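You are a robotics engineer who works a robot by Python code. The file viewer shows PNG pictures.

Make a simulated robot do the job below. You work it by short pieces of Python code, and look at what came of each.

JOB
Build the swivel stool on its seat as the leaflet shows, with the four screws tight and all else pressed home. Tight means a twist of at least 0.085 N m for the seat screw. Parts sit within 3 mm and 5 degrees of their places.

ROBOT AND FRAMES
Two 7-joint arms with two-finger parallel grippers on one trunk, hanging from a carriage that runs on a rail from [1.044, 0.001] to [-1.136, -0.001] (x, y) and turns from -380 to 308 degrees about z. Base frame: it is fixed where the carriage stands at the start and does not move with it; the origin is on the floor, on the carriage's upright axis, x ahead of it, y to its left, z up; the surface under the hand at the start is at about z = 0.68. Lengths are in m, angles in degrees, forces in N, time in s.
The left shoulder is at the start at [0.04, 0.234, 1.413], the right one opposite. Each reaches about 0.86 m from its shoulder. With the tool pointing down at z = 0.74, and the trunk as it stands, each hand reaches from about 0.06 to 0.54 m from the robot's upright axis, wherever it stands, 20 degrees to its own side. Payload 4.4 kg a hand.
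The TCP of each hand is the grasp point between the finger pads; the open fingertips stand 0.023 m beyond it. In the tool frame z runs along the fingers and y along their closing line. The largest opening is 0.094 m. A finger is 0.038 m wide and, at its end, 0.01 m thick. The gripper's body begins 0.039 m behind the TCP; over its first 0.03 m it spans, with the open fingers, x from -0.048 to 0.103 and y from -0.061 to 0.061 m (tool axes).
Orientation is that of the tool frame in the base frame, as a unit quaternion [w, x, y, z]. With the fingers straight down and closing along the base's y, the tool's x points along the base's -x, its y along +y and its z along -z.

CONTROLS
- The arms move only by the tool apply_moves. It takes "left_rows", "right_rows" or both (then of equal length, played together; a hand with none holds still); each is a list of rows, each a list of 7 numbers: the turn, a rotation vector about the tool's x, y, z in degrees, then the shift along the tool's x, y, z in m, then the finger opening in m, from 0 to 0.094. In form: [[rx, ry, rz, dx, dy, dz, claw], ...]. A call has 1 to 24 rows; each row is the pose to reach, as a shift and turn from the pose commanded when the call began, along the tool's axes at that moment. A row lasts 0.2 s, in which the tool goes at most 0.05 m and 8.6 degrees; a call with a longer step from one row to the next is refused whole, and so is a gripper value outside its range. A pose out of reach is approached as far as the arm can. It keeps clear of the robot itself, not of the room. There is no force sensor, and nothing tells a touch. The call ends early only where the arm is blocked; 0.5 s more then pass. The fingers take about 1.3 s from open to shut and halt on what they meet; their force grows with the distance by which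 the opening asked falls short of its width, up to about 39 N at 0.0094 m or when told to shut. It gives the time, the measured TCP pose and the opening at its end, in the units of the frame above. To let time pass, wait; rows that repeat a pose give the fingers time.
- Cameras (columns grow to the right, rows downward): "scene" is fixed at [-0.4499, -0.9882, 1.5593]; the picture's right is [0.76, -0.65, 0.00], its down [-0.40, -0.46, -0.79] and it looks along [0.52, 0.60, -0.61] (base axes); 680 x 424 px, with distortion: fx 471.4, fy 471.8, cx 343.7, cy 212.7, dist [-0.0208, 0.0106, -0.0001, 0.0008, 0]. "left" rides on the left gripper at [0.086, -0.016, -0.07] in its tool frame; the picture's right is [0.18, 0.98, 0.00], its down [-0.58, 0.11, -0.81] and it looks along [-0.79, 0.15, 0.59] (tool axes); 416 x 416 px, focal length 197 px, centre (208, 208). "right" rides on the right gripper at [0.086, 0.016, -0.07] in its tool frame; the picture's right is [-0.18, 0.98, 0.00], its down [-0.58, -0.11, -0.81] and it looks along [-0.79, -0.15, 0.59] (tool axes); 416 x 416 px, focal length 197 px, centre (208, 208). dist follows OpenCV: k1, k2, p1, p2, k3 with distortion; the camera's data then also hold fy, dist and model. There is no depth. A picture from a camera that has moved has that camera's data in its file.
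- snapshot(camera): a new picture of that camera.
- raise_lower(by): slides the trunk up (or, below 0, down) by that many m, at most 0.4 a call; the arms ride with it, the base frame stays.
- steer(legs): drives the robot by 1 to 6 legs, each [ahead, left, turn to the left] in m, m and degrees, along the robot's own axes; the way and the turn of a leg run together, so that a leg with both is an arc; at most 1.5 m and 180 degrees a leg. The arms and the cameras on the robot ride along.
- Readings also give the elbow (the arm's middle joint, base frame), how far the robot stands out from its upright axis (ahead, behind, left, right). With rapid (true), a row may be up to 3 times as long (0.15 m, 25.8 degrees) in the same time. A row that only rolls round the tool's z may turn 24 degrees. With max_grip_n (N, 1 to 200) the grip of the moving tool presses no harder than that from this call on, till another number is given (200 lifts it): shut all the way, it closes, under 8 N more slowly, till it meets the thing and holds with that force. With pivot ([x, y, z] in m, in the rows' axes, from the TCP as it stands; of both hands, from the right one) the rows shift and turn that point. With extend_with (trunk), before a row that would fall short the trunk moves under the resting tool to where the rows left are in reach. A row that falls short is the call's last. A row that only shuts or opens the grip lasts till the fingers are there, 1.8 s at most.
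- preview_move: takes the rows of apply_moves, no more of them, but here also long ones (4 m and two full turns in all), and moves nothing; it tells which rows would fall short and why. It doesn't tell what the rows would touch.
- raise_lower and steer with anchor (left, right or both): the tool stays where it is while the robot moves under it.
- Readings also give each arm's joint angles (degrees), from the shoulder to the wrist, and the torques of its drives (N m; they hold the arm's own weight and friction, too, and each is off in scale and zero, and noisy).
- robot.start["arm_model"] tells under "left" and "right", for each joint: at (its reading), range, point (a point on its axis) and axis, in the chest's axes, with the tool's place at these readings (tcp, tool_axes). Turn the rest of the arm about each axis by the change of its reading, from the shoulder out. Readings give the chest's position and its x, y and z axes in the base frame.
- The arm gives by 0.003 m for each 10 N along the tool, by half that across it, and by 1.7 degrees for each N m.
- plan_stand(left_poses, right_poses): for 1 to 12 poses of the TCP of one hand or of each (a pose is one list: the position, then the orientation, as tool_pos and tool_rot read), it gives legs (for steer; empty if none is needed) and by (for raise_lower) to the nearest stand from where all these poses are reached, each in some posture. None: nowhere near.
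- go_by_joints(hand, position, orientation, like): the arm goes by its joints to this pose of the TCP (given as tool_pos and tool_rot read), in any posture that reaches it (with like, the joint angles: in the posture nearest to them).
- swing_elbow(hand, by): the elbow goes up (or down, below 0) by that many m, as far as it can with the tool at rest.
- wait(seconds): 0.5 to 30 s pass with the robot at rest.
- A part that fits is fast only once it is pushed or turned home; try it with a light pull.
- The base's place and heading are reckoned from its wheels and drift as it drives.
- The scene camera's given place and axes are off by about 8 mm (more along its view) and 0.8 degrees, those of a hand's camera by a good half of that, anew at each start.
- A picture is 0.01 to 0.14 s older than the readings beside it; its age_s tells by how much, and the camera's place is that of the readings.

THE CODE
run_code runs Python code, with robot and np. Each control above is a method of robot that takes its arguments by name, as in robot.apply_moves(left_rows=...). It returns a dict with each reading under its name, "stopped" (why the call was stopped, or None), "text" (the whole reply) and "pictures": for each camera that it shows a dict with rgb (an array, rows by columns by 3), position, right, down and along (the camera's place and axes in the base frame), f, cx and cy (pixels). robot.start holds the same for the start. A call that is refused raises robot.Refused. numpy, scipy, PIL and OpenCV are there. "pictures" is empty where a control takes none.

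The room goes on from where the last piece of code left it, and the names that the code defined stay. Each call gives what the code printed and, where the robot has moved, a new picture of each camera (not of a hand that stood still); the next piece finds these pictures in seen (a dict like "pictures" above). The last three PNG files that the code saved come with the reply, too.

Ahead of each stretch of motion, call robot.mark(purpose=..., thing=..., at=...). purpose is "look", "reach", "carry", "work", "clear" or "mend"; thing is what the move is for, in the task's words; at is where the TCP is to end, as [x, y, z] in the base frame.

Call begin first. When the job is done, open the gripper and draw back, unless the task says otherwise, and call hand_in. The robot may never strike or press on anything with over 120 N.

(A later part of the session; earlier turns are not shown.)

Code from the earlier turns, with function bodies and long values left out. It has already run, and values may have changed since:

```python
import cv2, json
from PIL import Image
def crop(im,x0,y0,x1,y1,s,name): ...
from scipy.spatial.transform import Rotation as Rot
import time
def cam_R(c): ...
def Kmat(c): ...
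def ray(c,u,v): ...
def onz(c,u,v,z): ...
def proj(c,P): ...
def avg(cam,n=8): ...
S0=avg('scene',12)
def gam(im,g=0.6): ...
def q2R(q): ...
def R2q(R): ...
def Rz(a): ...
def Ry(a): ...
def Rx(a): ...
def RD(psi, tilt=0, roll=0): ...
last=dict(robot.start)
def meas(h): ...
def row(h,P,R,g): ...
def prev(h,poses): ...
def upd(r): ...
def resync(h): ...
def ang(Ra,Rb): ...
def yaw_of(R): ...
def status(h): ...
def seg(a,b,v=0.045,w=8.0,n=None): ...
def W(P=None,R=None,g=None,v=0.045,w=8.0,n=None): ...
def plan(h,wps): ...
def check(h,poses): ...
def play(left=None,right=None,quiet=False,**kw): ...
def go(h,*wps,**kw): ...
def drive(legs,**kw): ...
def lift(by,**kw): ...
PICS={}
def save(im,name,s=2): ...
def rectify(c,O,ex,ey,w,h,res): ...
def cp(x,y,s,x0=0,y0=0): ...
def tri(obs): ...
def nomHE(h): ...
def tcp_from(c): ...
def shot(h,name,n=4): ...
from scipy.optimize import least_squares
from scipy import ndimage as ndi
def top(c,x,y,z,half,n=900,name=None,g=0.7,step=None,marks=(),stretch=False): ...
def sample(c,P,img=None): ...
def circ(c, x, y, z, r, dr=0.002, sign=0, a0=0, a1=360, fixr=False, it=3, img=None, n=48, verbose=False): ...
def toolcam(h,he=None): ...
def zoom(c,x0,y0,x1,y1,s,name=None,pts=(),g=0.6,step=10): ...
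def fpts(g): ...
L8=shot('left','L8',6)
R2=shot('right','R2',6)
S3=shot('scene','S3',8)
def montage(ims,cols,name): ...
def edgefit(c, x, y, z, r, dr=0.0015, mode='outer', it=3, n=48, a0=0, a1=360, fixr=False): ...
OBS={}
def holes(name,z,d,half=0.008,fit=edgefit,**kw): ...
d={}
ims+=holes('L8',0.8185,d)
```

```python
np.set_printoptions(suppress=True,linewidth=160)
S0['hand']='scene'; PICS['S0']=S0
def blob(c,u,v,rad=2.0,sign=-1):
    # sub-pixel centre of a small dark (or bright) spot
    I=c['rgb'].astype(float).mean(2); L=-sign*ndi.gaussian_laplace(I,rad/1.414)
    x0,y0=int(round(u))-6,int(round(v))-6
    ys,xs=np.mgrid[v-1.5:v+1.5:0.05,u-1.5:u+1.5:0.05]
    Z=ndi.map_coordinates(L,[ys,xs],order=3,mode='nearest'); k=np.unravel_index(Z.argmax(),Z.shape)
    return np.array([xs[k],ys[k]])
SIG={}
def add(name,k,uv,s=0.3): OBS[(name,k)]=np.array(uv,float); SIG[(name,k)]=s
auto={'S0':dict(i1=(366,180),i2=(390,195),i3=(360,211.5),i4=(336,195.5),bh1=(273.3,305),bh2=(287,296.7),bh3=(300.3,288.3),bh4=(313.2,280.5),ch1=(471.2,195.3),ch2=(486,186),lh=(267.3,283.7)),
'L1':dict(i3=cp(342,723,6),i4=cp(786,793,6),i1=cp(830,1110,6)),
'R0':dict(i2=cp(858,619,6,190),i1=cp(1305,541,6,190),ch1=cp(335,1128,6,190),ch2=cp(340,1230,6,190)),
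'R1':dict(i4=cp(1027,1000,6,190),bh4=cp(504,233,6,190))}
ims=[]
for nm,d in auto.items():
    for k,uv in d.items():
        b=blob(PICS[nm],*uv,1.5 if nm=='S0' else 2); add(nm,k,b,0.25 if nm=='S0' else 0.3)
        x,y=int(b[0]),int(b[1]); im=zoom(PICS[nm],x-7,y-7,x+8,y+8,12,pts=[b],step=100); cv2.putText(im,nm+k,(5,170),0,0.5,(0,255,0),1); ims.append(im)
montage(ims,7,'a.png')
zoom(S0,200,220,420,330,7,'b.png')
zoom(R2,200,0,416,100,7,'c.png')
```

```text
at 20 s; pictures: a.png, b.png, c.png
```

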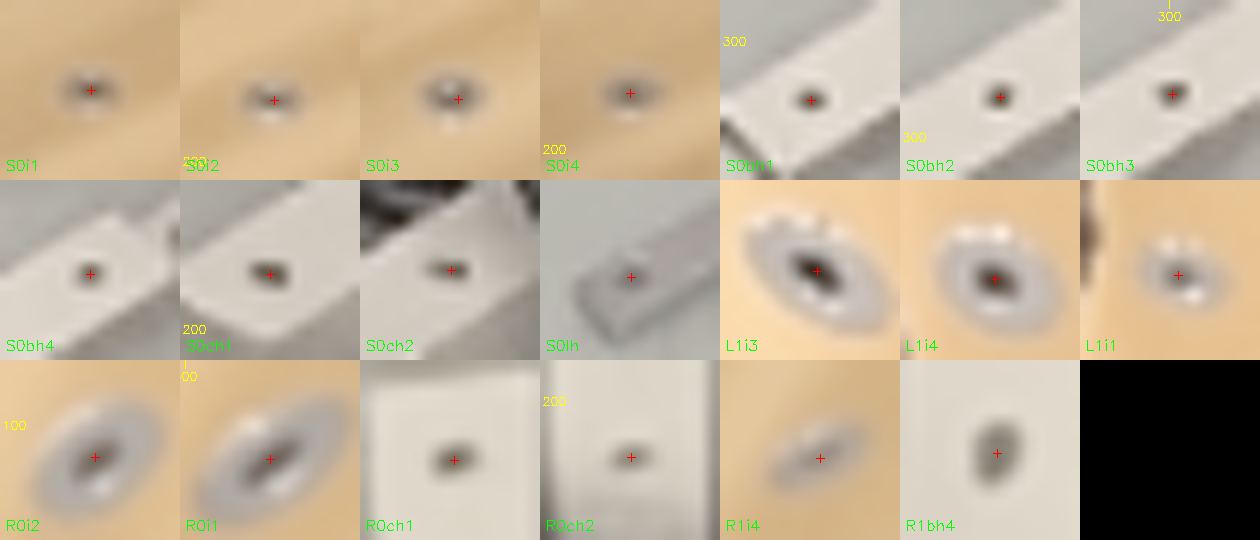

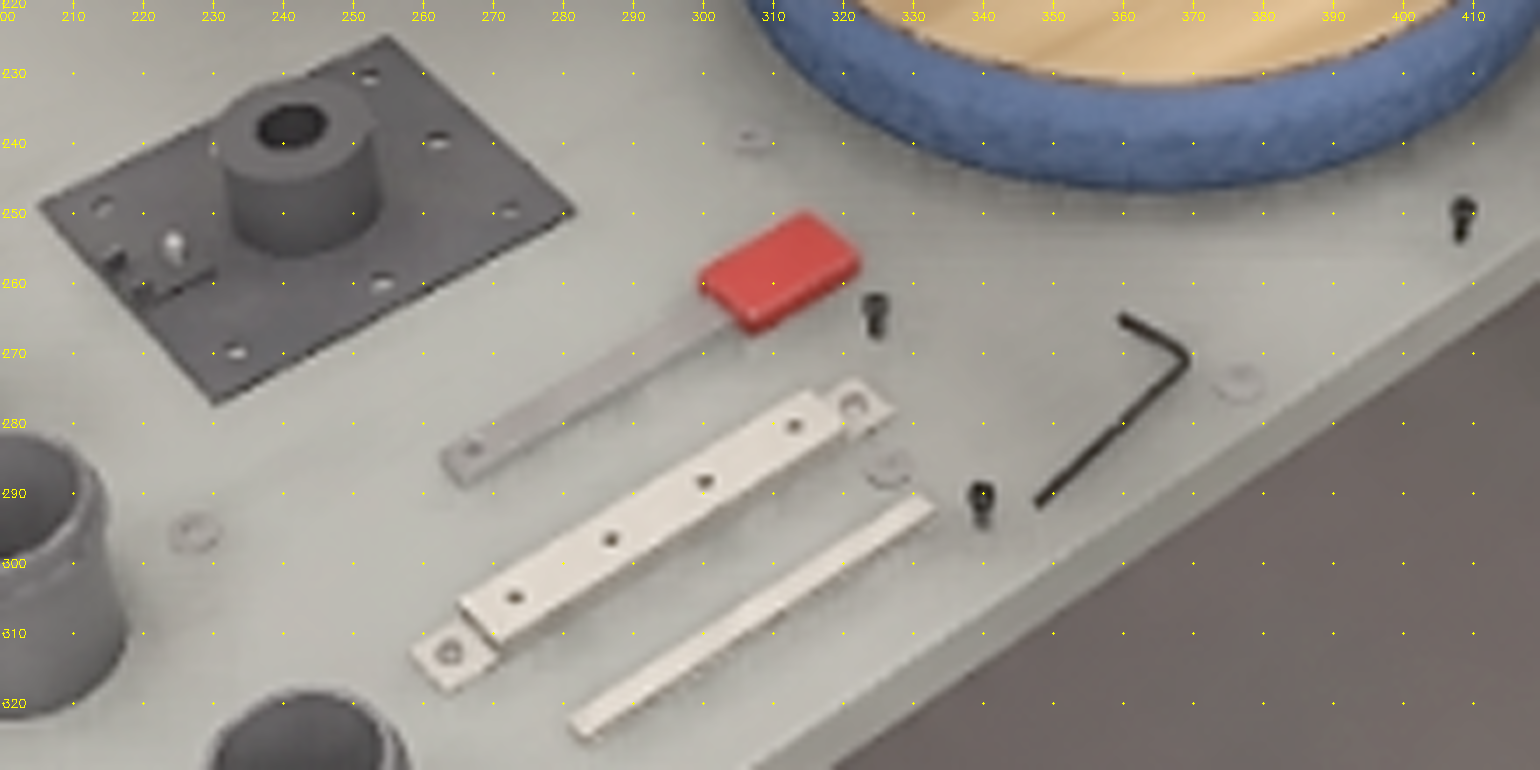

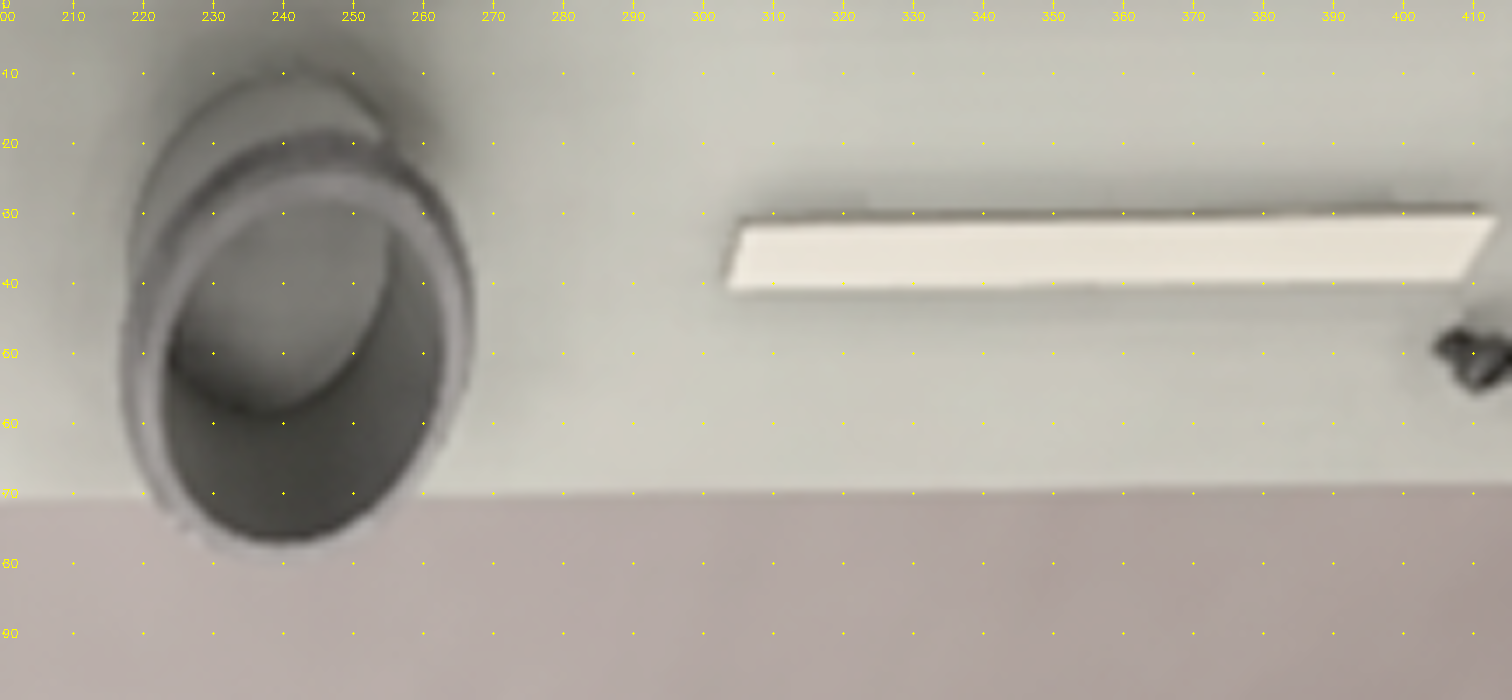

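```python
for k,uv in dict(a_pp=(272.5,249.3),a_A=(254.2,259.7),a_mp=(233.3,269.5),a_B=(262.3,239.3),a_mm=(214.3,248.7),w2=(306.5,239.3),w3=(326.3,286.3),w4=(376.5,274.3),barR=(321.6,277.6),
   keyend=(347.8,291.3),keyshort=(359.6,265),tLF=(283,325.2),tLB=(280.8,322.2),tRB=(330.3,289.7),tRF=(333,292.2),s2=(324.7,263.2),s3=(339.8,290.2),s4=(408.7,249.3),leaf=(272.5,175.7)).items(): add('S0',k,uv,0.4)
for k,uv in dict(h_mp=(298.3,209.0),h_A=(313.1,219.4),h_pp=(331.2,229.2),h_B=(346,219.5)).items(): add('S0',k,uv,0.25)
for k,xy in dict(w2=(992,507),w3=(375,340),w4=(215,790),s2=(584,485),s3=(212,425),s4=(245,1060),barR=(488,352),keyend=(197,494),keyshort=(369,742),tRF=(250,358),tRB=(294,349)).items(): add('R1',k,cp(*xy,6,190),0.6)
add('R0','s4',cp(153,240,6,190),0.7)
for k,uv in dict(tLB=(305.5,31.7),tLF=(303.4,41),tRB=(413.5,30.3),tRF=(408,39.8),s3=(411,51.5)).items(): add('R2',k,uv,0.7)
add('L8','s4',(62,147),1.0); add('L1','leaf',(302.3,122),0.7); add('L2','leaf',(94,57),0.7)
STAND={'L0':0,'R0':0,'L1':1,'R1':1,'L2':1,'L3':1,'L4':1,'L5':1,'L6':1,'L7':1,'L8':2,'R2':2}
CUR=2
FOBS={'left':[((1,-1,0.094),(121.7,133.3)),((-1,-1,0.094),(130.5,181.0)),((1,1,0.094),(292.3,159.7)),((-1,1,0.094),(266.3,198.5)),
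              ((1,-1,0.08),(136.3,135.2)),((-1,-1,0.08),(142.0,183)),((1,1,0.08),(281.5,157.8)),((-1,1,0.08),(257.5,197.3))],
      'right':[((1,-1,0.094),(123,154.2)),((-1,-1,0.094),(147.3,191.5)),((1,1,0.094),(282.2,128.2)),((-1,1,0.094),(276.3,174.5))]}
def rv(v): return Rot.from_rotvec(np.radians(v)).as_matrix()
def pose_of(c):
    P2,R2_=tcp_from(c); P=(c['P']+P2)/2
    return P,c['R']@Rot.from_rotvec(Rot.from_matrix(c['R'].T@R2_).as_rotvec()*0.5).as_matrix()
def mk(c,pos,Rc):
    d=dict(c); d.update(position=pos,right=Rc[:,0],down=Rc[:,1],along=Rc[:,2]); return d
def fproj(pos,Rc,c,X):
    q=(X-pos)@Rc; x,y=q[...,0]/q[...,2],q[...,1]/q[...,2]
    if 'dist' in c:
        k1,k2,p1,p2,k3=c['dist'];r2=x*x+y*y;f=1+k1*r2+k2*r2*r2
        x,y=x*f+2*p1*x*y+p2*(r2+2*x*x),y*f+p1*(r2+2*y*y)+2*p2*x*y
    return np.stack([c['f']*x+c['cx'],c.get('fy',c['f'])*y+c['cy']],-1)
U,_,Vt=np.linalg.svd(cam_R(S0)); RS0=U@Vt; PS0=np.array(S0['position'])
PT={}; CAL={}
def BA(extra=None,verbose=True,skip=()):
    obs=[(n,k) for (n,k) in OBS if n not in skip]
    names=sorted({n for n,k in obs if PICS[n]['hand']!='scene'}); keys=sorted({k for n,k in obs})
    stands=sorted({STAND[n] for n in names}-{CUR})
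    idx={};x0=[]
    def alloc(k,v): idx[k]=slice(len(x0),len(x0)+len(v)); x0.extend(v)
    for k in('left','right','scene'): alloc(k,list(CAL.get(k,np.zeros(6))))
    alloc('fing',list(CAL.get('fing',[19,0,23]))); alloc('zt',[CAL.get('zt',[680])[0]])
    for s in stands: alloc(('st',s),[0,0,0])
    for n in names: alloc(('p',n),[0]*6)
    for k in keys:
        if k not in PT:
            o=[(PICS[n],OBS[(n,kk)]) for n,kk in obs if kk==k]
            PT[k]=tri(o)[0] if len(o)>1 else onz(o[0][0],*o[0][1],0.70)
        alloc(('x',k),list(PT[k]*1000))
    base={n:pose_of(PICS[n]) for n in names}; NH={h:nomHE(h) for h in('left','right')}
    by={}
    for n,k in obs: by.setdefault(n,[]).append(k)
    def he(x,h): v=x[idx[h]]; t,Rc=NH[h]; return t+v[:3]/1000,Rc@rv(v[3:])
    def cam(x,n):
        h=PICS[n]['hand']
        if h=='scene': v=x[idx['scene']]; return PS0+v[:3]/1000,RS0@rv(v[3:])
        P,R=base[n]; v=x[idx[('p',n)]]; P=P+v[:3]/1000; R=rv(v[3:])@R
        if STAND[n]!=CUR:
            s=x[idx[('st',STAND[n])]]; P=Rz(s[2])@P+np.array([s[0],s[1],0])/1000; R=Rz(s[2])@R
        t,Rc=he(x,h); return P+R@t,R@Rc
    def f(x,show=False):
        r=[]; X={k:x[idx[('x',k)]]/1000 for k in keys}
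        for n,ks in by.items():
            e=fproj(*cam(x,n),PICS[n],np.array([X[k] for k in ks]))-np.array([OBS[(n,k)] for k in ks])
            r.append((e/np.array([SIG.get((n,k),0.3) for k in ks])[:,None]).ravel())
            if show: print(n,'rms %.2f'%np.sqrt((e**2).mean()),{k:tuple(float(a) for a in ee.round(1)) for k,ee in zip(ks,e) if np.abs(ee).max()>0.8})
        fg=x[idx['fing']]
        for h in FOBS:
            Xf=np.array([[sx*fg[0]/1000,sy*(g/2+fg[1]/1000),fg[2]/1000] for (sx,sy,g),_ in FOBS[h]])
            e=fproj(*he(x,h),dict(f=197.2,cx=208,cy=208),Xf)-np.array([u for _,u in FOBS[h]]); r.append(e.ravel()/0.7)
            if show: print(h,'fingers',e.round(1).tolist())
            r.append(x[idx[h]]/[3,3,3,.35,.35,.35])
        r.append((fg-[19,0,23])/[1,0.5,0.7]); r.append(x[idx['scene']]/[8,8,8,.7,.7,.7]); r.append((x[idx['zt']]-680)/5)
        for s in stands: r.append(x[idx[('st',s)]]/[4,3,0.3])
        for n in names: r.append(x[idx[('p',n)]]/[.45,.45,.45,.07,.07,.07])
        for k in keys: r.append((X[k]-PT[k])/0.1)
        if extra: r.append(np.array(extra({k:v*1000 for k,v in X.items()},x[idx['zt']][0])))
        return np.concatenate(r)
    s=least_squares(f,np.array(x0,float),loss='soft_l1',f_scale=2.0,max_nfev=40); x=s.x
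    sd=np.sqrt(np.diag(np.linalg.inv(s.jac.T@s.jac)))
    for k in('left','right','scene','fing','zt'): CAL[k]=x[idx[k]].copy(); print(k,x[idx[k]].round(2),'+-',sd[idx[k]].round(2))
    for st in stands: print('stand',st,x[idx[('st',st)]].round(2))
    for k in keys: PT[k]=x[idx[('x',k)]]/1000
    CAL['sd']={k:sd[idx[('x',k)]] for k in keys}; CAL['cams']={n:mk(PICS[n],*cam(x,n)) for n in by}
    CAL['dp']={n:x[idx[('p',n)]] for n in names}
    if verbose: f(x,True)
def HE(h): t,Rc=nomHE(h); v=CAL[h]; return t+v[:3]/1000,Rc@rv(v[3:])
def cal(c):
    if c['hand']=='scene': v=CAL['scene']; return mk(c,PS0+v[:3]/1000,RS0@rv(v[3:]))
    P,R=pose_of(c); t,Rc=HE(c['hand']); return mk(c,P+R@t,R@Rc)
def dist(a,b): return np.linalg.norm(a-b)
def extra1(X,zt):
    r=[]
    for k in X:
        if k[:2] in('a_','b_'): r.append((X[k][2]-zt-3)/0.3)
        if k[:2]=='h_': r.append((X[k][2]-X['h_A'][2])/0.5)
        if k in('w2','w3','w4'): r.append((X[k][2]-zt-1.6)/0.4)
        if k in('keyend','keyshort'): r.append((X[k][2]-zt-2.5)/0.7)
        if k in('i2','i3','i4'): r.append((X[k][2]-X['i1'][2])/0.2)
        if k in('tLB','tRB','tRF'): r.append((X[k][2]-X['tLF'][2])/0.2)
        if k in('s3','s4'): r.append((X[k][2]-X['s2'][2])/0.5)
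        if k in('bh1','bh2','bh3'): r.append((X[k][2]-X['bh4'][2])/0.2)
    for a,b in(('pp','mp'),('pp','A'),('pp','B'),('A','B'),('A','mp')):
        for s in'bh': r.append((dist(X['a_'+a],X['a_'+b])-dist(X[s+'_'+a],X[s+'_'+b]))/0.2)
    for a,b in(('i1','i4'),('i2','i3')): r.append((dist(X[a],X[b])-dist(X['a_pp'],X['a_mp']))/0.3)
    for a,b in(('i1','i2'),('i4','i3')): r.append((dist(X[a],X[b])-dist(X['a_mm'],X['a_mp']))/0.4)
    r.append((dist(X['i1'],X['i3'])-dist(X['i2'],X['i4']))/0.2)
    return r
t0=time.time(); BA(extra1); print(time.time()-t0)
for k in PT: print(k,(PT[k]*1000).round(1),CAL['sd'][k].round(1))
```

```text
left [  5.89   2.26 -10.13  -0.49  -0.98  -0.13] +- [1.16 0.75 4.01 0.22 0.28 0.13]
right [  7.24   5.04 -15.98  -1.28  -0.29   0.02] +- [1.15 0.69 4.05 0.25 0.19 0.13]
scene [  9.98  10.21 -10.05  -0.3    0.24   1.02] +- [4.03 4.44 5.93 0.22 0.23 0.19]
fing [19.5   3.68 17.08] +- [0.27 0.49 4.01]
zt [695.29] +- [4.14]
stand 0 [-7.33  4.4  -1.14]
stand 1 [-5.75  1.39 -0.53]
L3 rms 0.14 {}
L4 rms 0.22 {}
L5 rms 0.13 {}
L8 rms 1.10 {'s4': (-0.9, -3.4)}
S0 rms 0.30 {'barR': (-0.7, -0.8)}
L1 rms 0.36 {}
R0 rms 0.75 {'i1': (1.5, 0.1), 'ch1': (-0.9, -0.1), 's4': (0.0, 1.5)}
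R1 rms 1.50 {'w2': (-6.8, -2.4), 'barR': (-2.0, -0.1), 'tRF': (0.9, 0.2)}
R2 rms 0.67 {'tLF': (-1.2, -0.2), 'tRF': (-0.9, -0.2), 's3': (-0.0, 1.4)}
L2 rms 0.56 {}
left fingers [[0.9, 0.3], [1.7, 0.3], [-0.6, -0.4], [-0.0, -0.8], [-0.7, 0.3], [0.3, -0.5], [-0.3, -0.1], [0.2, -0.6]]
right fingers [[-0.9, -0.3], [0.5, -0.1], [0.7, -0.2], [0.3, 0.6]]
19.947651624679565
a_A [ -28.2 -143.7  698.3] [1.5 1.4 4.2]
a_B [ 33.6 -89.8 698.3] [1.6 1.3 4.2]
a_mm [-83.2 -34.3 698.2] [1.8 1.6 4.2]
a_mp [ -86.7 -137.5  698.3] [1.6 1.5 4.2]
a_pp [  31.4 -141.7  698.4] [1.5 1.3 4.2]
b_A [-50.8 -62.8 698. ] [1.8 1.6 4.1]
b_B [ 13.8 -12.3 698.4] [1.9 1.5 4.2]
b_mp [-108.9  -53.4  697.9] [1.9 1.7 4.1]
b_pp [  8.8 -64.  698.1] [1.8 1.5 4.1]
barR [  55.3 -318.3  711. ] [2.8 3.3 6.7]
bh1 [ -82.7 -309.6  705.4] [1.8 2.4 4.8]
bh2 [ -43.4 -310.2  705.4] [1.8 2.3 4.8]
bh3 [  -3.5 -310.4  705.4] [1.9 2.3 4.8]
bh4 [  34.9 -311.9  705.4] [1.6 1.4 4.8]
ch1 [ 578.9 -375.6  736.6] [5.6 3.1 5.8]
ch2 [ 654.3 -376.2  734.3] [5.7 3.1 5.6]
h_A [  95.1 -246.6  828.5] [1.4 0.6 4.1]
h_B [ 156.  -301.5  828.7] [1.5 0.6 4.1]
h_mp [  93.9 -187.7  828.3] [1.4 0.8 4.1]
h_pp [ 104.2 -305.5  828.6] [1.4 0.6 4.1]
i1 [ 391.4 -128.1  750.1] [2.  1.9 4.4]
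i2 [ 389.1 -231.1  749.1] [2.1 1.9 4.5]
i3 [ 270.8 -228.8  750. ] [1.9 1.5 4.4]
i4 [ 272.9 -125.3  749.9] [1.8 1.5 4.4]
keyend [  79.8 -389.7  697.8] [1.6 1.3 4.2]
keyshort [ 161.  -344.9  700.2] [2.  1.5 4.5]
leaf [235.9 153.7 701.7] [2.7 2.4 5.6]
lh [ -52.1 -238.6  699.8] [32.6 62.1 71.4]
s2 [  90.4 -289.4  713.5] [1.7 1.3 4.4]
s3 [  58.3 -383.1  713.3] [1.6 1.1 4.4]
s4 [ 287.2 -396.4  713.6] [2.3 1.3 4.4]
tLB [ -97.  -360.3  701.5] [1.4 1.1 4.4]
tLF [ -97.4 -370.2  701.5] [1.5 1.2 4.4]
tRB [  49.9 -360.8  701.6] [1.6 1.1 4.4]
tRF [  50.  -371.1  701.6] [1.6 1.1 4.4]
w2 [ 100.6 -203.8  731.8] [16.5 23.7 25.5]
w3 [  53.  -341.   696.9] [1.5 1.2 4.2]
w4 [ 172.7 -395.3  696.9] [1.8 1.4 4.2]
at 20 s; pictures: none, as the robot has not moved
```

```python
import inspect
_ls=least_squares
class _S: pass
def gn(f,x0,iters=8):
    x=np.array(x0,float)
    for it in range(iters):
        r=f(x); J=np.empty((len(r),len(x)))
        for i in range(len(x)):
            d=x.copy(); d[i]+=1e-3; J[:,i]=(f(d)-r)/1e-3
        w=np.ones_like(r) if it<1 else 1/np.sqrt(np.sqrt(1+(r/2)**2))
        Jw=J*w[:,None]; dx=np.linalg.solve(Jw.T@Jw+1e-6*np.eye(len(x)),-Jw.T@(r*w)); x+=dx
        if it>2 and np.abs(dx).max()<0.02: break
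    s=_S(); s.x=x; s.jac=Jw; s.fun=f(x); return s
def least_squares(f,x0,**kw):
    if kw.get('max_nfev')==40: return gn(f,x0)
    return _ls(f,x0,**kw)
for k in('left','right','scene','fing','zt'): CAL.pop(k)
PT.clear()
for (n,k),uv in OBS.items():
    if k not in PT or PICS[n]['hand']!='scene':
        z=0.8185 if k[:2]=='h_' else 0.73 if k[0]=='i' else 0.71 if k[:2]=='ch' else 0.695 if k[0]=='s' else 0.684
        PT[k]=onz(PICS[n],*uv,z)
t0=time.time(); BA(extra1); print(time.time()-t0)
for k in PT: print(k,(PT[k]*1000).round(1),CAL['sd'][k].round(1))
```

```text
left [-1.84  0.93  2.05  0.06  0.06  0.06] +- [0.72 0.51 0.88 0.16 0.2  0.12]
right [ 0.49  2.16 -6.31 -0.13  0.25  0.17] +- [0.74 0.5  0.94 0.17 0.15 0.11]
scene [20.2   3.05 -6.96 -0.71 -0.08  0.77] +- [3.3  3.6  4.23 0.18 0.19 0.15]
fing [18.09  0.64 23.07] +- [0.2  0.31 0.67]
zt [679.59] +- [1.08]
stand 0 [0.35 0.65 0.05]
stand 1 [-0.07  0.81 -0.02]
L3 rms 0.12 {}
L4 rms 0.09 {}
L5 rms 0.03 {}
L8 rms 0.18 {}
S0 rms 0.17 {}
L1 rms 0.10 {}
R0 rms 0.09 {}
R1 rms 0.23 {}
R2 rms 0.27 {}
L2 rms 0.13 {}
left fingers [[0.2, -0.1], [0.3, 0.6], [0.0, 0.1], [0.2, -0.4], [-0.3, 0.2], [-0.2, -0.1], [-0.2, 0.2], [-0.0, -0.3]]
right fingers [[-0.1, -0.2], [0.4, 0.1], [-0.0, -0.1], [-0.2, 0.3]]
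2.124966859817505
a_pp [  37.9 -136.7  682.6] [1.  1.  1.1]
a_A [ -22.4 -140.   682.6] [1.  1.1 1.1]
a_mp [ -82.2 -134.8  682.6] [1.1 1.2 1.1]
a_B [ 38.8 -84.7 682.6] [1.1 1.1 1.1]
a_mm [-80.1 -30.7 682.6] [1.3 1.3 1.1]
b_pp [ 13.8 -56.8 682.6] [1.2 1.1 1.1]
b_A [-46.5 -56.7 682.5] [1.2 1.2 1.1]
b_B [ 17.6  -4.9 682.6] [1.3 1.2 1.1]
b_mp [-106.   -48.2  682.6] [1.3 1.3 1.1]
h_pp [ 113.2 -304.1  815.6] [0.7 0.5 1.1]
h_A [ 103.3 -244.6  815.5] [0.7 0.5 1.1]
h_mp [ 101.5 -184.6  815.3] [0.7 0.7 1.1]
h_B [ 165.  -299.2  815.5] [0.8 0.5 1.1]
i1 [ 405.1 -117.9  731.7] [1.4 1.5 1.5]
i2 [ 405.1 -222.   731.7] [1.4 1.4 1.5]
i3 [ 285.1 -222.1  731.7] [1.2 1.2 1.5]
i4 [ 284.9 -117.9  731.7] [1.2 1.2 1.5]
bh1 [ -76.4 -309.8  691.8] [1.2 1.8 2.1]
bh2 [ -36.7 -310.3  691.8] [1.3 1.7 2.1]
bh3 [   3.6 -310.4  691.8] [1.3 1.7 2.1]
bh4 [  43.8 -310.3  691.8] [1.1 1.1 2.1]
ch1 [ 615.5 -360.5  702.6] [3.8 2.  3. ]
ch2 [ 692.6 -360.4  700.5] [4.6 2.3 3.3]
lh [ -42.8 -231.6  678.6] [31.8 61.9 71.8]
w2 [ 133.6 -166.5  681.2] [1.3 1.3 1.2]
w3 [  62.7 -339.1  681.1] [1.1 1.1 1.2]
w4 [ 183.7 -393.1  681.2] [1.4 1.2 1.2]
barR [  70.2 -310.6  683.5] [1.6 1.6 3.1]
keyend [  90.3 -388.2  682. ] [1.2 1.1 1.3]
keyshort [ 174.  -340.6  682.1] [1.3 1.2 1.3]
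tLF [ -90.9 -370.1  686.5] [1.1 1.  1.6]
tLB [ -90.7 -360.   686.5] [1.  1.  1.6]
tRB [  59.3 -359.7  686.6] [1.1 0.9 1.6]
tRF [  59.5 -370.2  686.6] [1.1 0.9 1.6]
s2 [ 102.  -284.8  694.3] [1.2 1.2 1.7]
s3 [  69.9 -382.   694.4] [1.1 0.9 1.7]
s4 [ 303.7 -392.9  694.3] [1.6 1.  1.7]
leaf [246.2 167.  678. ] [2.1 1.9 2.8]
at 20 s; pictures: none, as the robot has not moved
```

```python
def fit2d(A,B):
    A=np.array(A)[:,:2];B=np.array(B)[:,:2];a=A-A.mean(0);b=B-B.mean(0)
    th=np.degrees(np.arctan2((a[:,0]*b[:,1]-a[:,1]*b[:,0]).sum(),(a*b).sum())); t=B.mean(0)-Rz(th)[:2,:2]@A.mean(0)
    return th,t,(A@Rz(th)[:2,:2].T+t-B)
PM={'pp':(0.06,-0.052),'A':(0,-0.056),'mp':(-0.06,-0.052),'B':(0.06,0)}
th,t,e=fit2d(list(PM.values()),[PT['h_'+k] for k in PM]); print(th,t,(e*1000).round(2))
P8,R8=pose_of(L8); print(P8,yaw_of(R8),t-P8[:2])
plate_off=R8.T@(np.array([*t,0.8155])-P8); plate_dyaw=th-yaw_of(R8); print(plate_off,plate_dyaw)
SEAT=np.array([0.345,-0.170,0.7317])
c=CAL['cams']; S0c=c['S0']
print('pin tops',tri([(c['L1'],cp(560,780,6)),(S0c,(348.3,201.5))]),tri([(c['L1'],cp(818,993,6)),(S0c,(350.7,184.7))]))
psi=-180-plate_dyaw; psi=(psi+180)%360-180; Rp=RD(psi); Pp=SEAT+[0,0,0.003]-Rp@plate_off; print(psi,Pp)
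robot.mark(purpose='carry',thing='plate',at=list(Pp))
pl=plan('left',[W(Pp+[-0.008,-0.003,0.045],RD(psi+4)),W(Pp+[0,0,0.021],Rp,v=0.012)]); print(len(pl),check('left',pl+[(Pp,Rp,0.045)]))
play(left=pl)
L9=shot('left','L9',6); S4=shot('scene','S4',10); save(gam(L9['rgb'][0:200]),'a.png',3); zoom(S4,310,150,420,235,12,'b.png')
```

```text
-84.47291513228723 [ 0.15912554 -0.2393212 ] [[-0.04  0.04]
 [ 0.05 -0.13]
 [ 0.06 -0.05]
 [-0.06  0.15]]
[ 0.15911006 -0.23929869  0.85067885] 10.698240547571828 [ 0.00001548 -0.00002251]
[-0.00009949  0.00000379  0.03517872] -95.17115567985905
pin tops (array([ 0.28595248, -0.17019564,  0.73857656]), [array([ 0. , -0.3]), array([ 0.1, -0.1])]) (array([ 0.34486536, -0.11400794,  0.74018638]), [array([-0. ,  0.1]), array([-0. ,  0.1])])
-84.82884432014095 [ 0.34498726 -0.16990125  0.76987872]
15 every row is in reach
left t 23.2 P [ 0.3462 -0.1704  0.7909] err mm [ 1.2 -0.5  0. ] rot err [0.07 0.25 0.1 ] g 0.0597
   q [18.4, 42.1, -87.9, 102.0, 22.8, -62.3, 72.7] tau [8.6, 5.02, 6.59, 6.4, 0.03, 0.01, 0.04] elbow [0.5945, -0.0512, 1.1317]
L9 cam-derived TCP - cmd [-0.7  1.3 -0.3] [0.22 0.24 0.17]
at 23 s; pictures: scene, left, a.png, b.png
```

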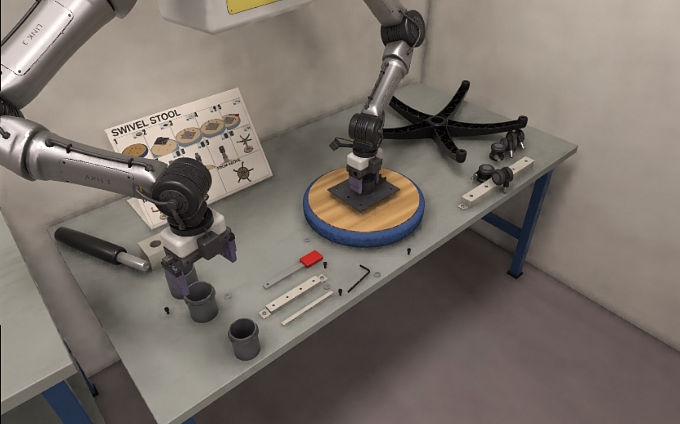

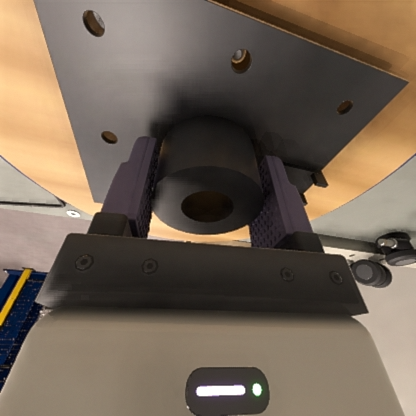

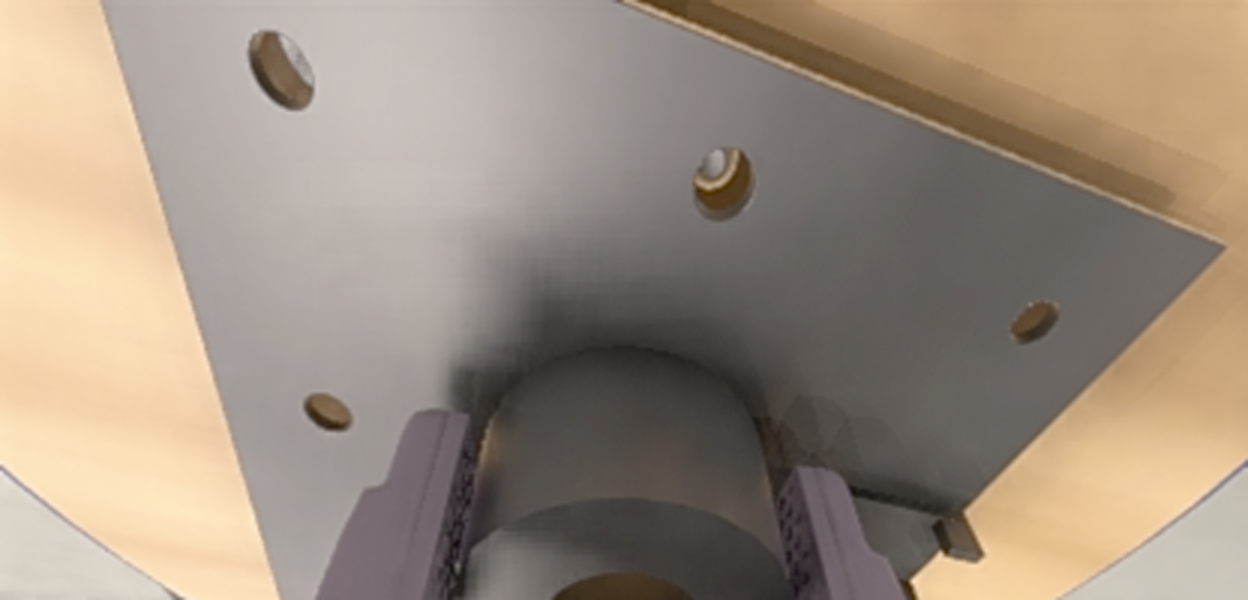

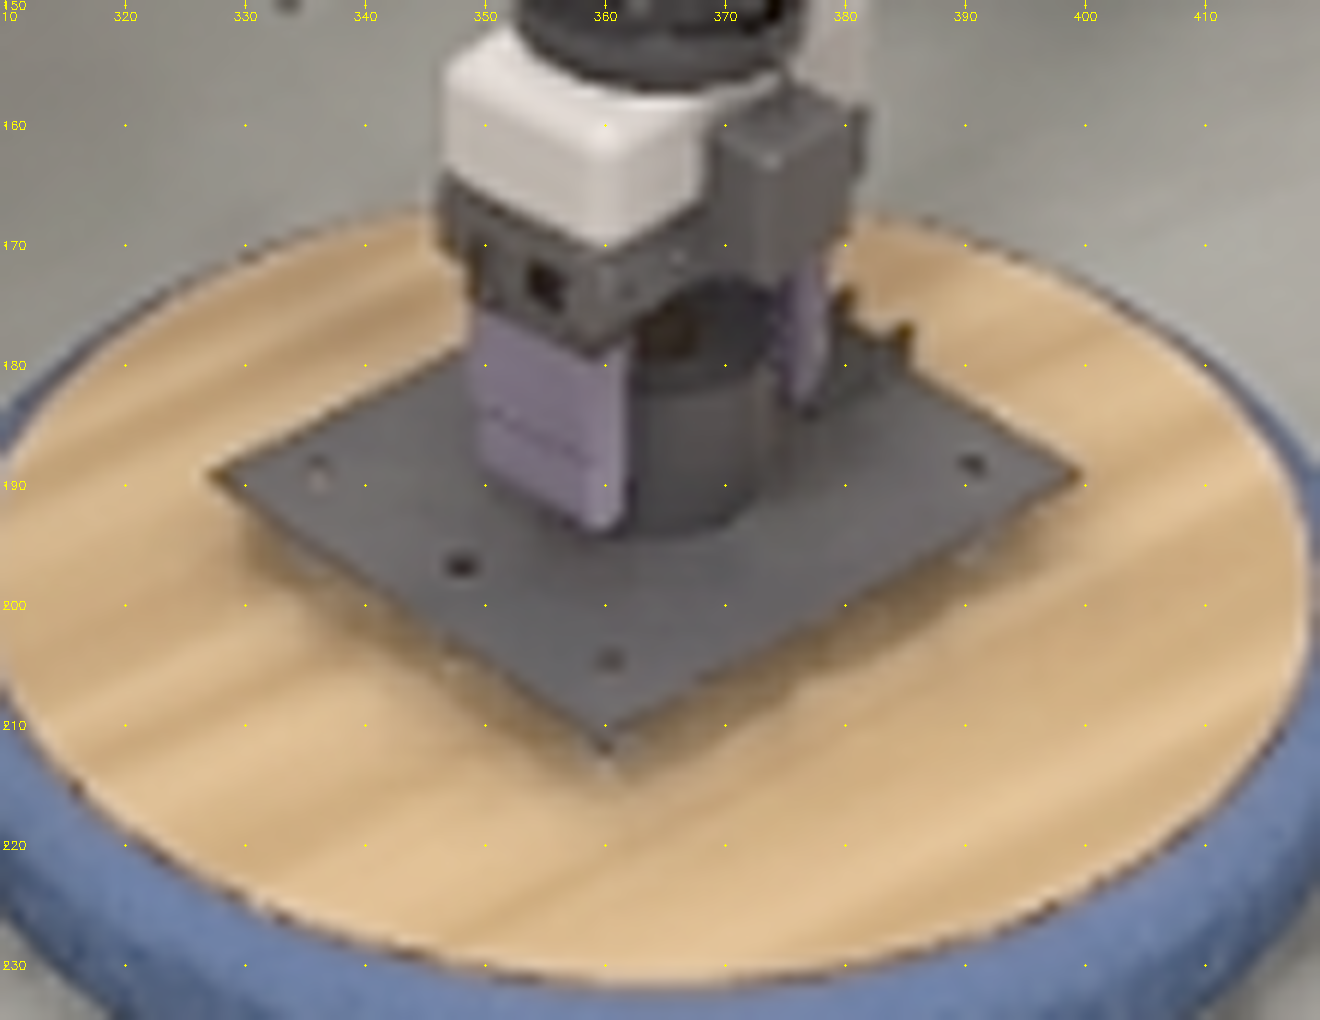

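```python
def wait(s=0.5):
    r=robot.wait(seconds=s); upd(r); return r
wait(0.5); status('left'); L10=shot('left','L10',8)
print('image change',np.abs(L10['rgb'].astype(float)-L9['rgb']).mean())
c=cal(L10); P,R=pose_of(L10); zp=P[2]-0.0352
hA=edgefit(c,*onz(c,241,60,zp)[:2],zp,0.0045); hp=edgefit(c,*onz(c,93.5,22.5,zp)[:2],zp,0.0037); hm=edgefit(c,*onz(c,344.5,106,zp)[:2],zp,0.0037)
print(P,hA*1000,hp*1000,hm*1000)
montage([top(c,hA[0],hA[1],0.7405,0.01,500,marks=[hA],stretch=True),top(c,hp[0],hp[1],0.7317,0.016,500,marks=[hp,(hp[0],hp[1],0.008),(hp[0],hp[1],0.009)],stretch=True),
 top(CAL['cams']['L1'],0.285,-0.118,0.7317,0.016,500,stretch=True),top(CAL['cams']['L1'],0.285,-0.17,0.7317,0.016,500,stretch=True)],2,'a.png')
```

```text
left t 23.7 P [ 0.3462 -0.1703  0.7909] err mm [ 1.2 -0.4  0. ] rot err [0.07 0.25 0.1 ] g 0.0597
   q [18.4, 42.1, -87.9, 102.0, 22.7, -62.3, 72.7] tau [9.03, 4.92, 6.39, 6.22, 0.03, 0.11, -0.06] elbow [0.5945, -0.0512, 1.1317]
L10 cam-derived TCP - cmd [-0.7  1.5 -0.3] [0.23 0.22 0.18]
image change 1.7227564102564104
[ 0.3452402  -0.16937401  0.79073372] [ 344.93235254 -113.55313068    4.54230951   75.27004033] [ 284.84368187 -117.73807402    3.9000954    37.86377645] [ 405.02369862 -117.41979524    3.60325313  110.44831046]
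at 24 s; pictures: scene, a.png
```

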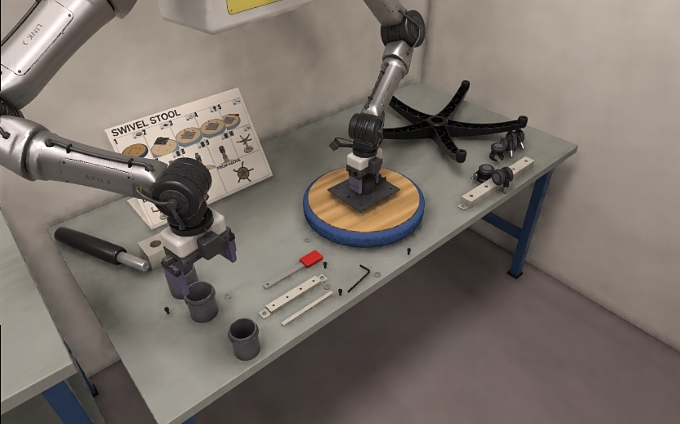

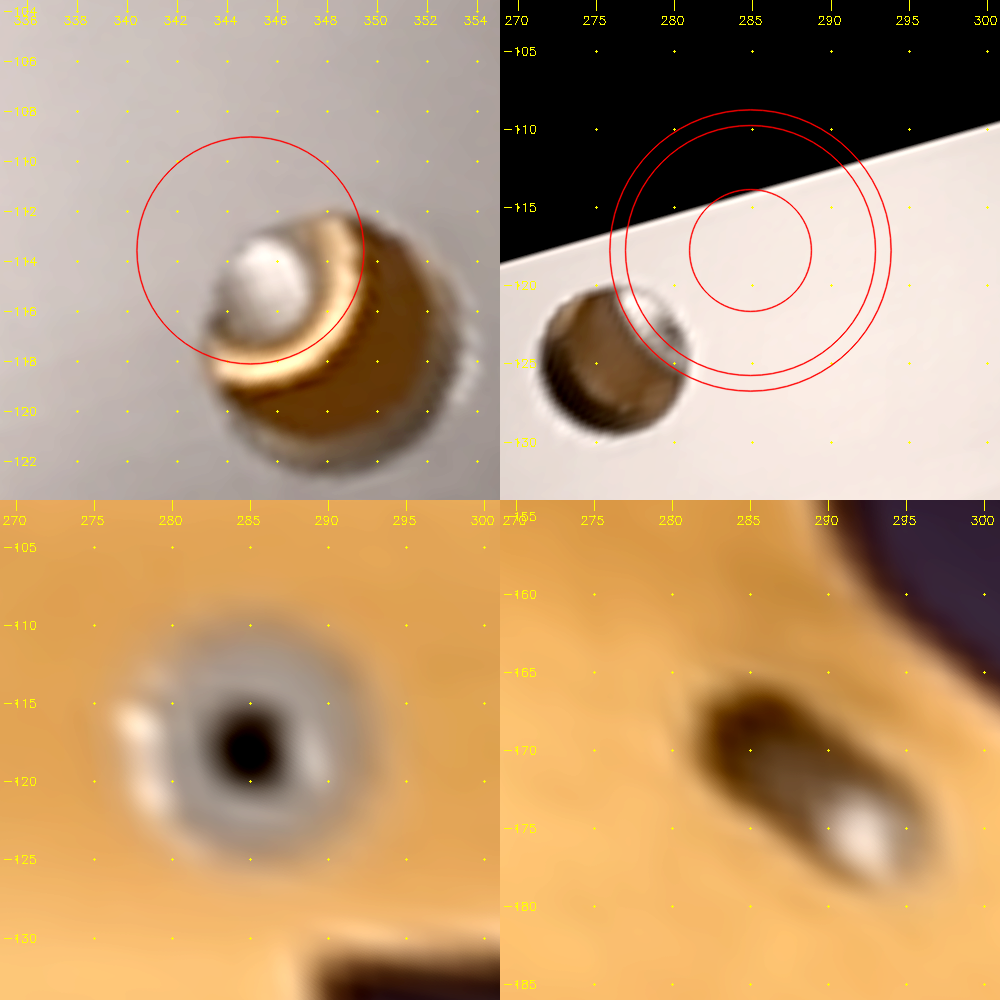

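```python
Pq=Pp+[0,-0.0008,0]
go('left',W(Pq+[0,0,0.011],n=1),W(Pq+[0,0,-0.002],v=0.0035))
L11=shot('left','L11',6); save(gam(L11['rgb'][0:200]),'a.png',3)
```

```text
left t 25.0 P [ 0.3439 -0.1702  0.7721] err mm [-1.1  0.5  4.2] rot err [ 0.25 -0.07  0.26] g 0.0597
   q [17.8, 40.1, -87.7, 97.6, 22.6, -60.1, 72.0] tau [8.33, 5.36, 6.15, 3.52, -0.39, 0.44, -0.13] elbow [0.5843, -0.0562, 1.1183]
L11 cam-derived TCP - cmd [-2.7 -0.5  3.5] [ 0.31 -0.04  0.4 ]
at 25 s; pictures: scene, left, a.png
```

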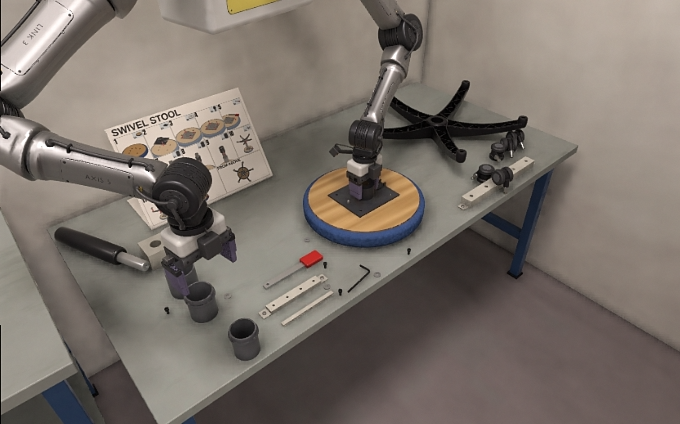

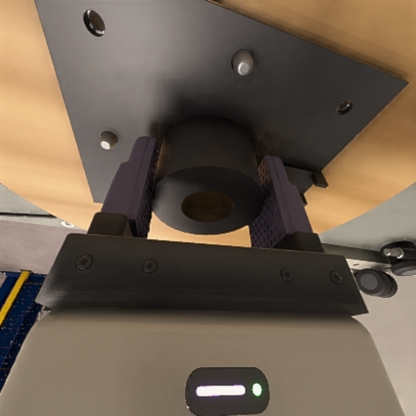

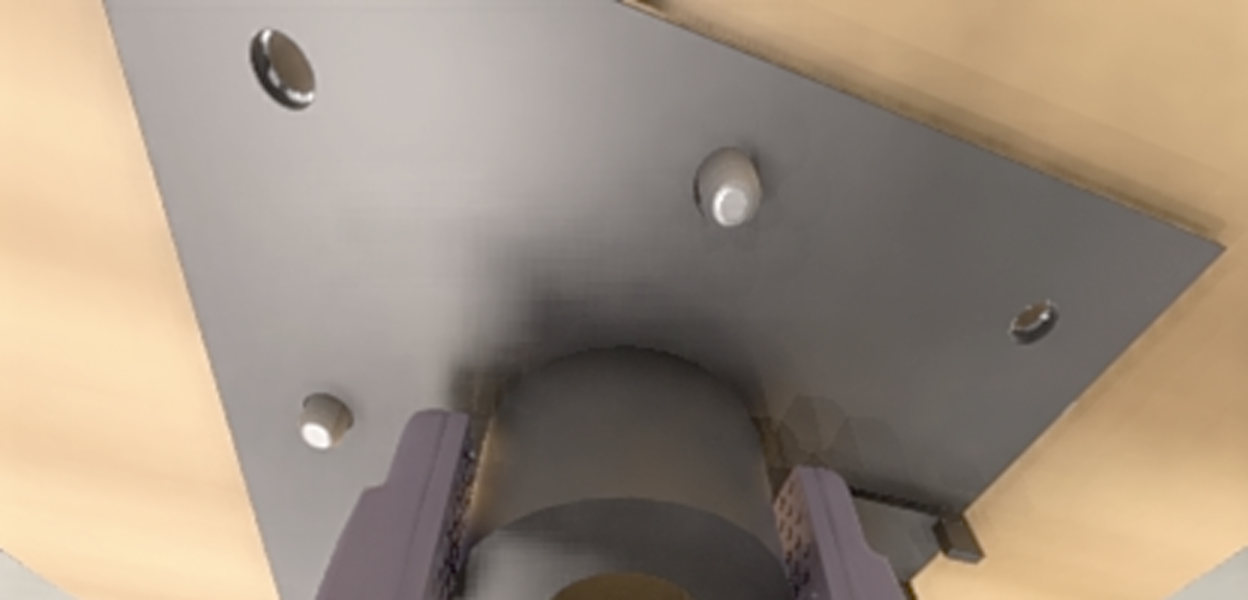

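```python
robot.mark(purpose='work',thing='plate',at=list(Pq))
go('left',W(Pq+[0,0,-0.008],n=2))
L12=shot('left','L12',6)
montage([zoom(L11,220,35,270,85,10),zoom(L12,220,35,270,85,10),zoom(L11,70,0,120,50,10),zoom(L12,70,0,120,50,10)],2,'a.png')
```

```text
left t 25.7 P [ 0.3444 -0.1715  0.7695] err mm [-0.6 -0.8  7.6] rot err [0.16 0.01 0.42] g 0.0597
   q [17.6, 40.0, -87.6, 97.4, 22.5, -60.0, 72.1] tau [5.85, 5.17, 4.06, 0.28, -0.23, 1.04, -0.29] elbow [0.5855, -0.0536, 1.1187]
L12 cam-derived TCP - cmd [-1.4  0.6  7.5] [0.3  0.12 0.47]
at 26 s; pictures: scene, a.png
```

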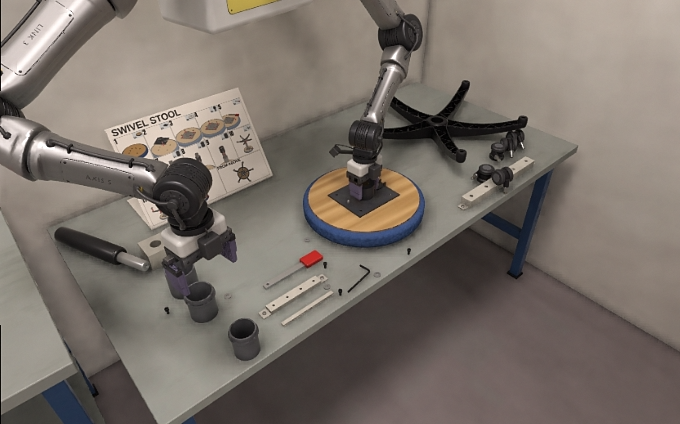

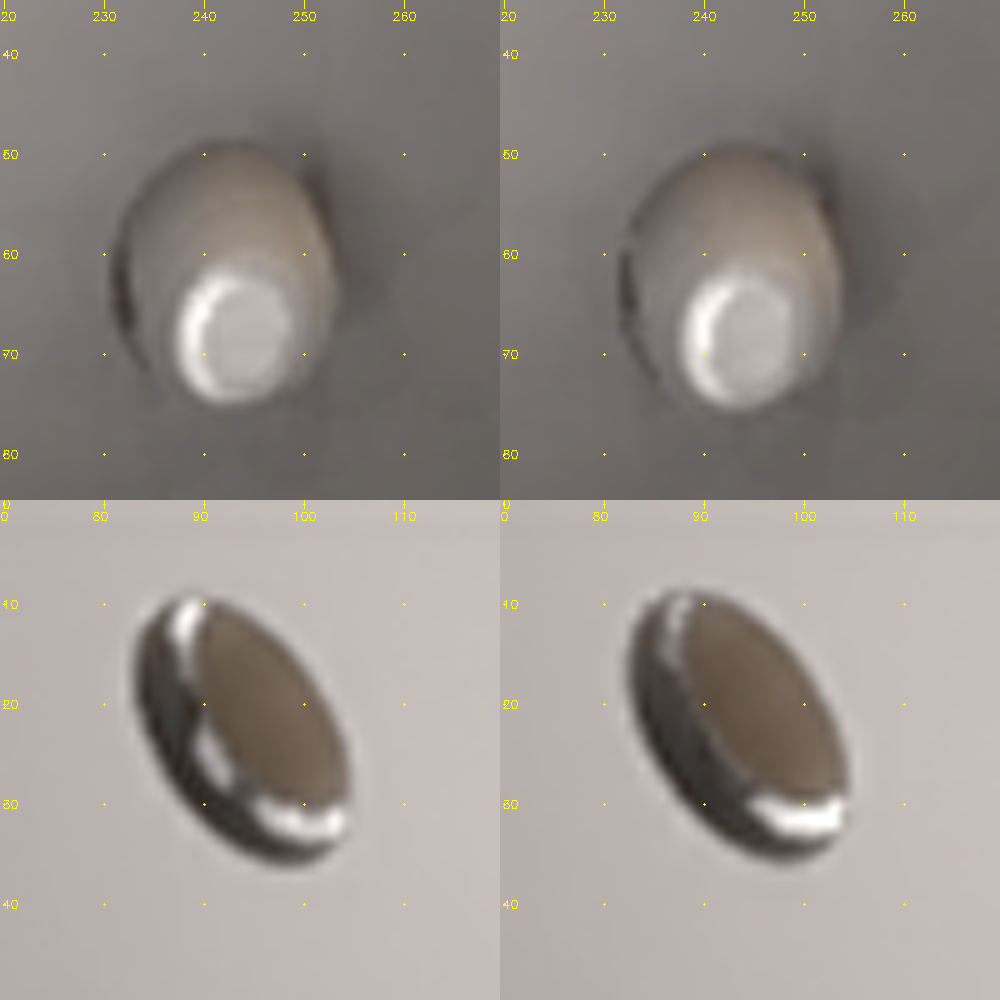

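```python
robot.mark(purpose='clear',thing='plate',at=[0.33,-0.16,0.84])
go('left',W(Pq+[0,0,0.0005],n=1),W(g=0.074,n=1),W(Pq+[0,0,0.035],v=0.02),W([0.335,-0.155,0.845],RD(-78),0.07))
L13=shot('left','L13',8); S5=shot('scene','S5',8)
top(cal(L13),0.345,-0.17,0.7347,0.1,1200,'a.png')
```

```text
left t 28.4 P [ 0.335  -0.1543  0.8451] err mm [0.  0.7 0.1] rot err [ 0.07  0.09 -0.07] g 0.0695
   q [16.7, 45.5, -85.4, 114.0, 21.2, -70.8, 81.4] tau [6.0, 5.4, 5.05, 5.84, 0.04, 0.06, 0.0] elbow [0.6119, -0.0389, 1.1386]
L13 cam-derived TCP - cmd [ 0.5  0.3 -0.2] [0.14 0.08 0.09]
at 28 s; pictures: scene, left, a.png
```

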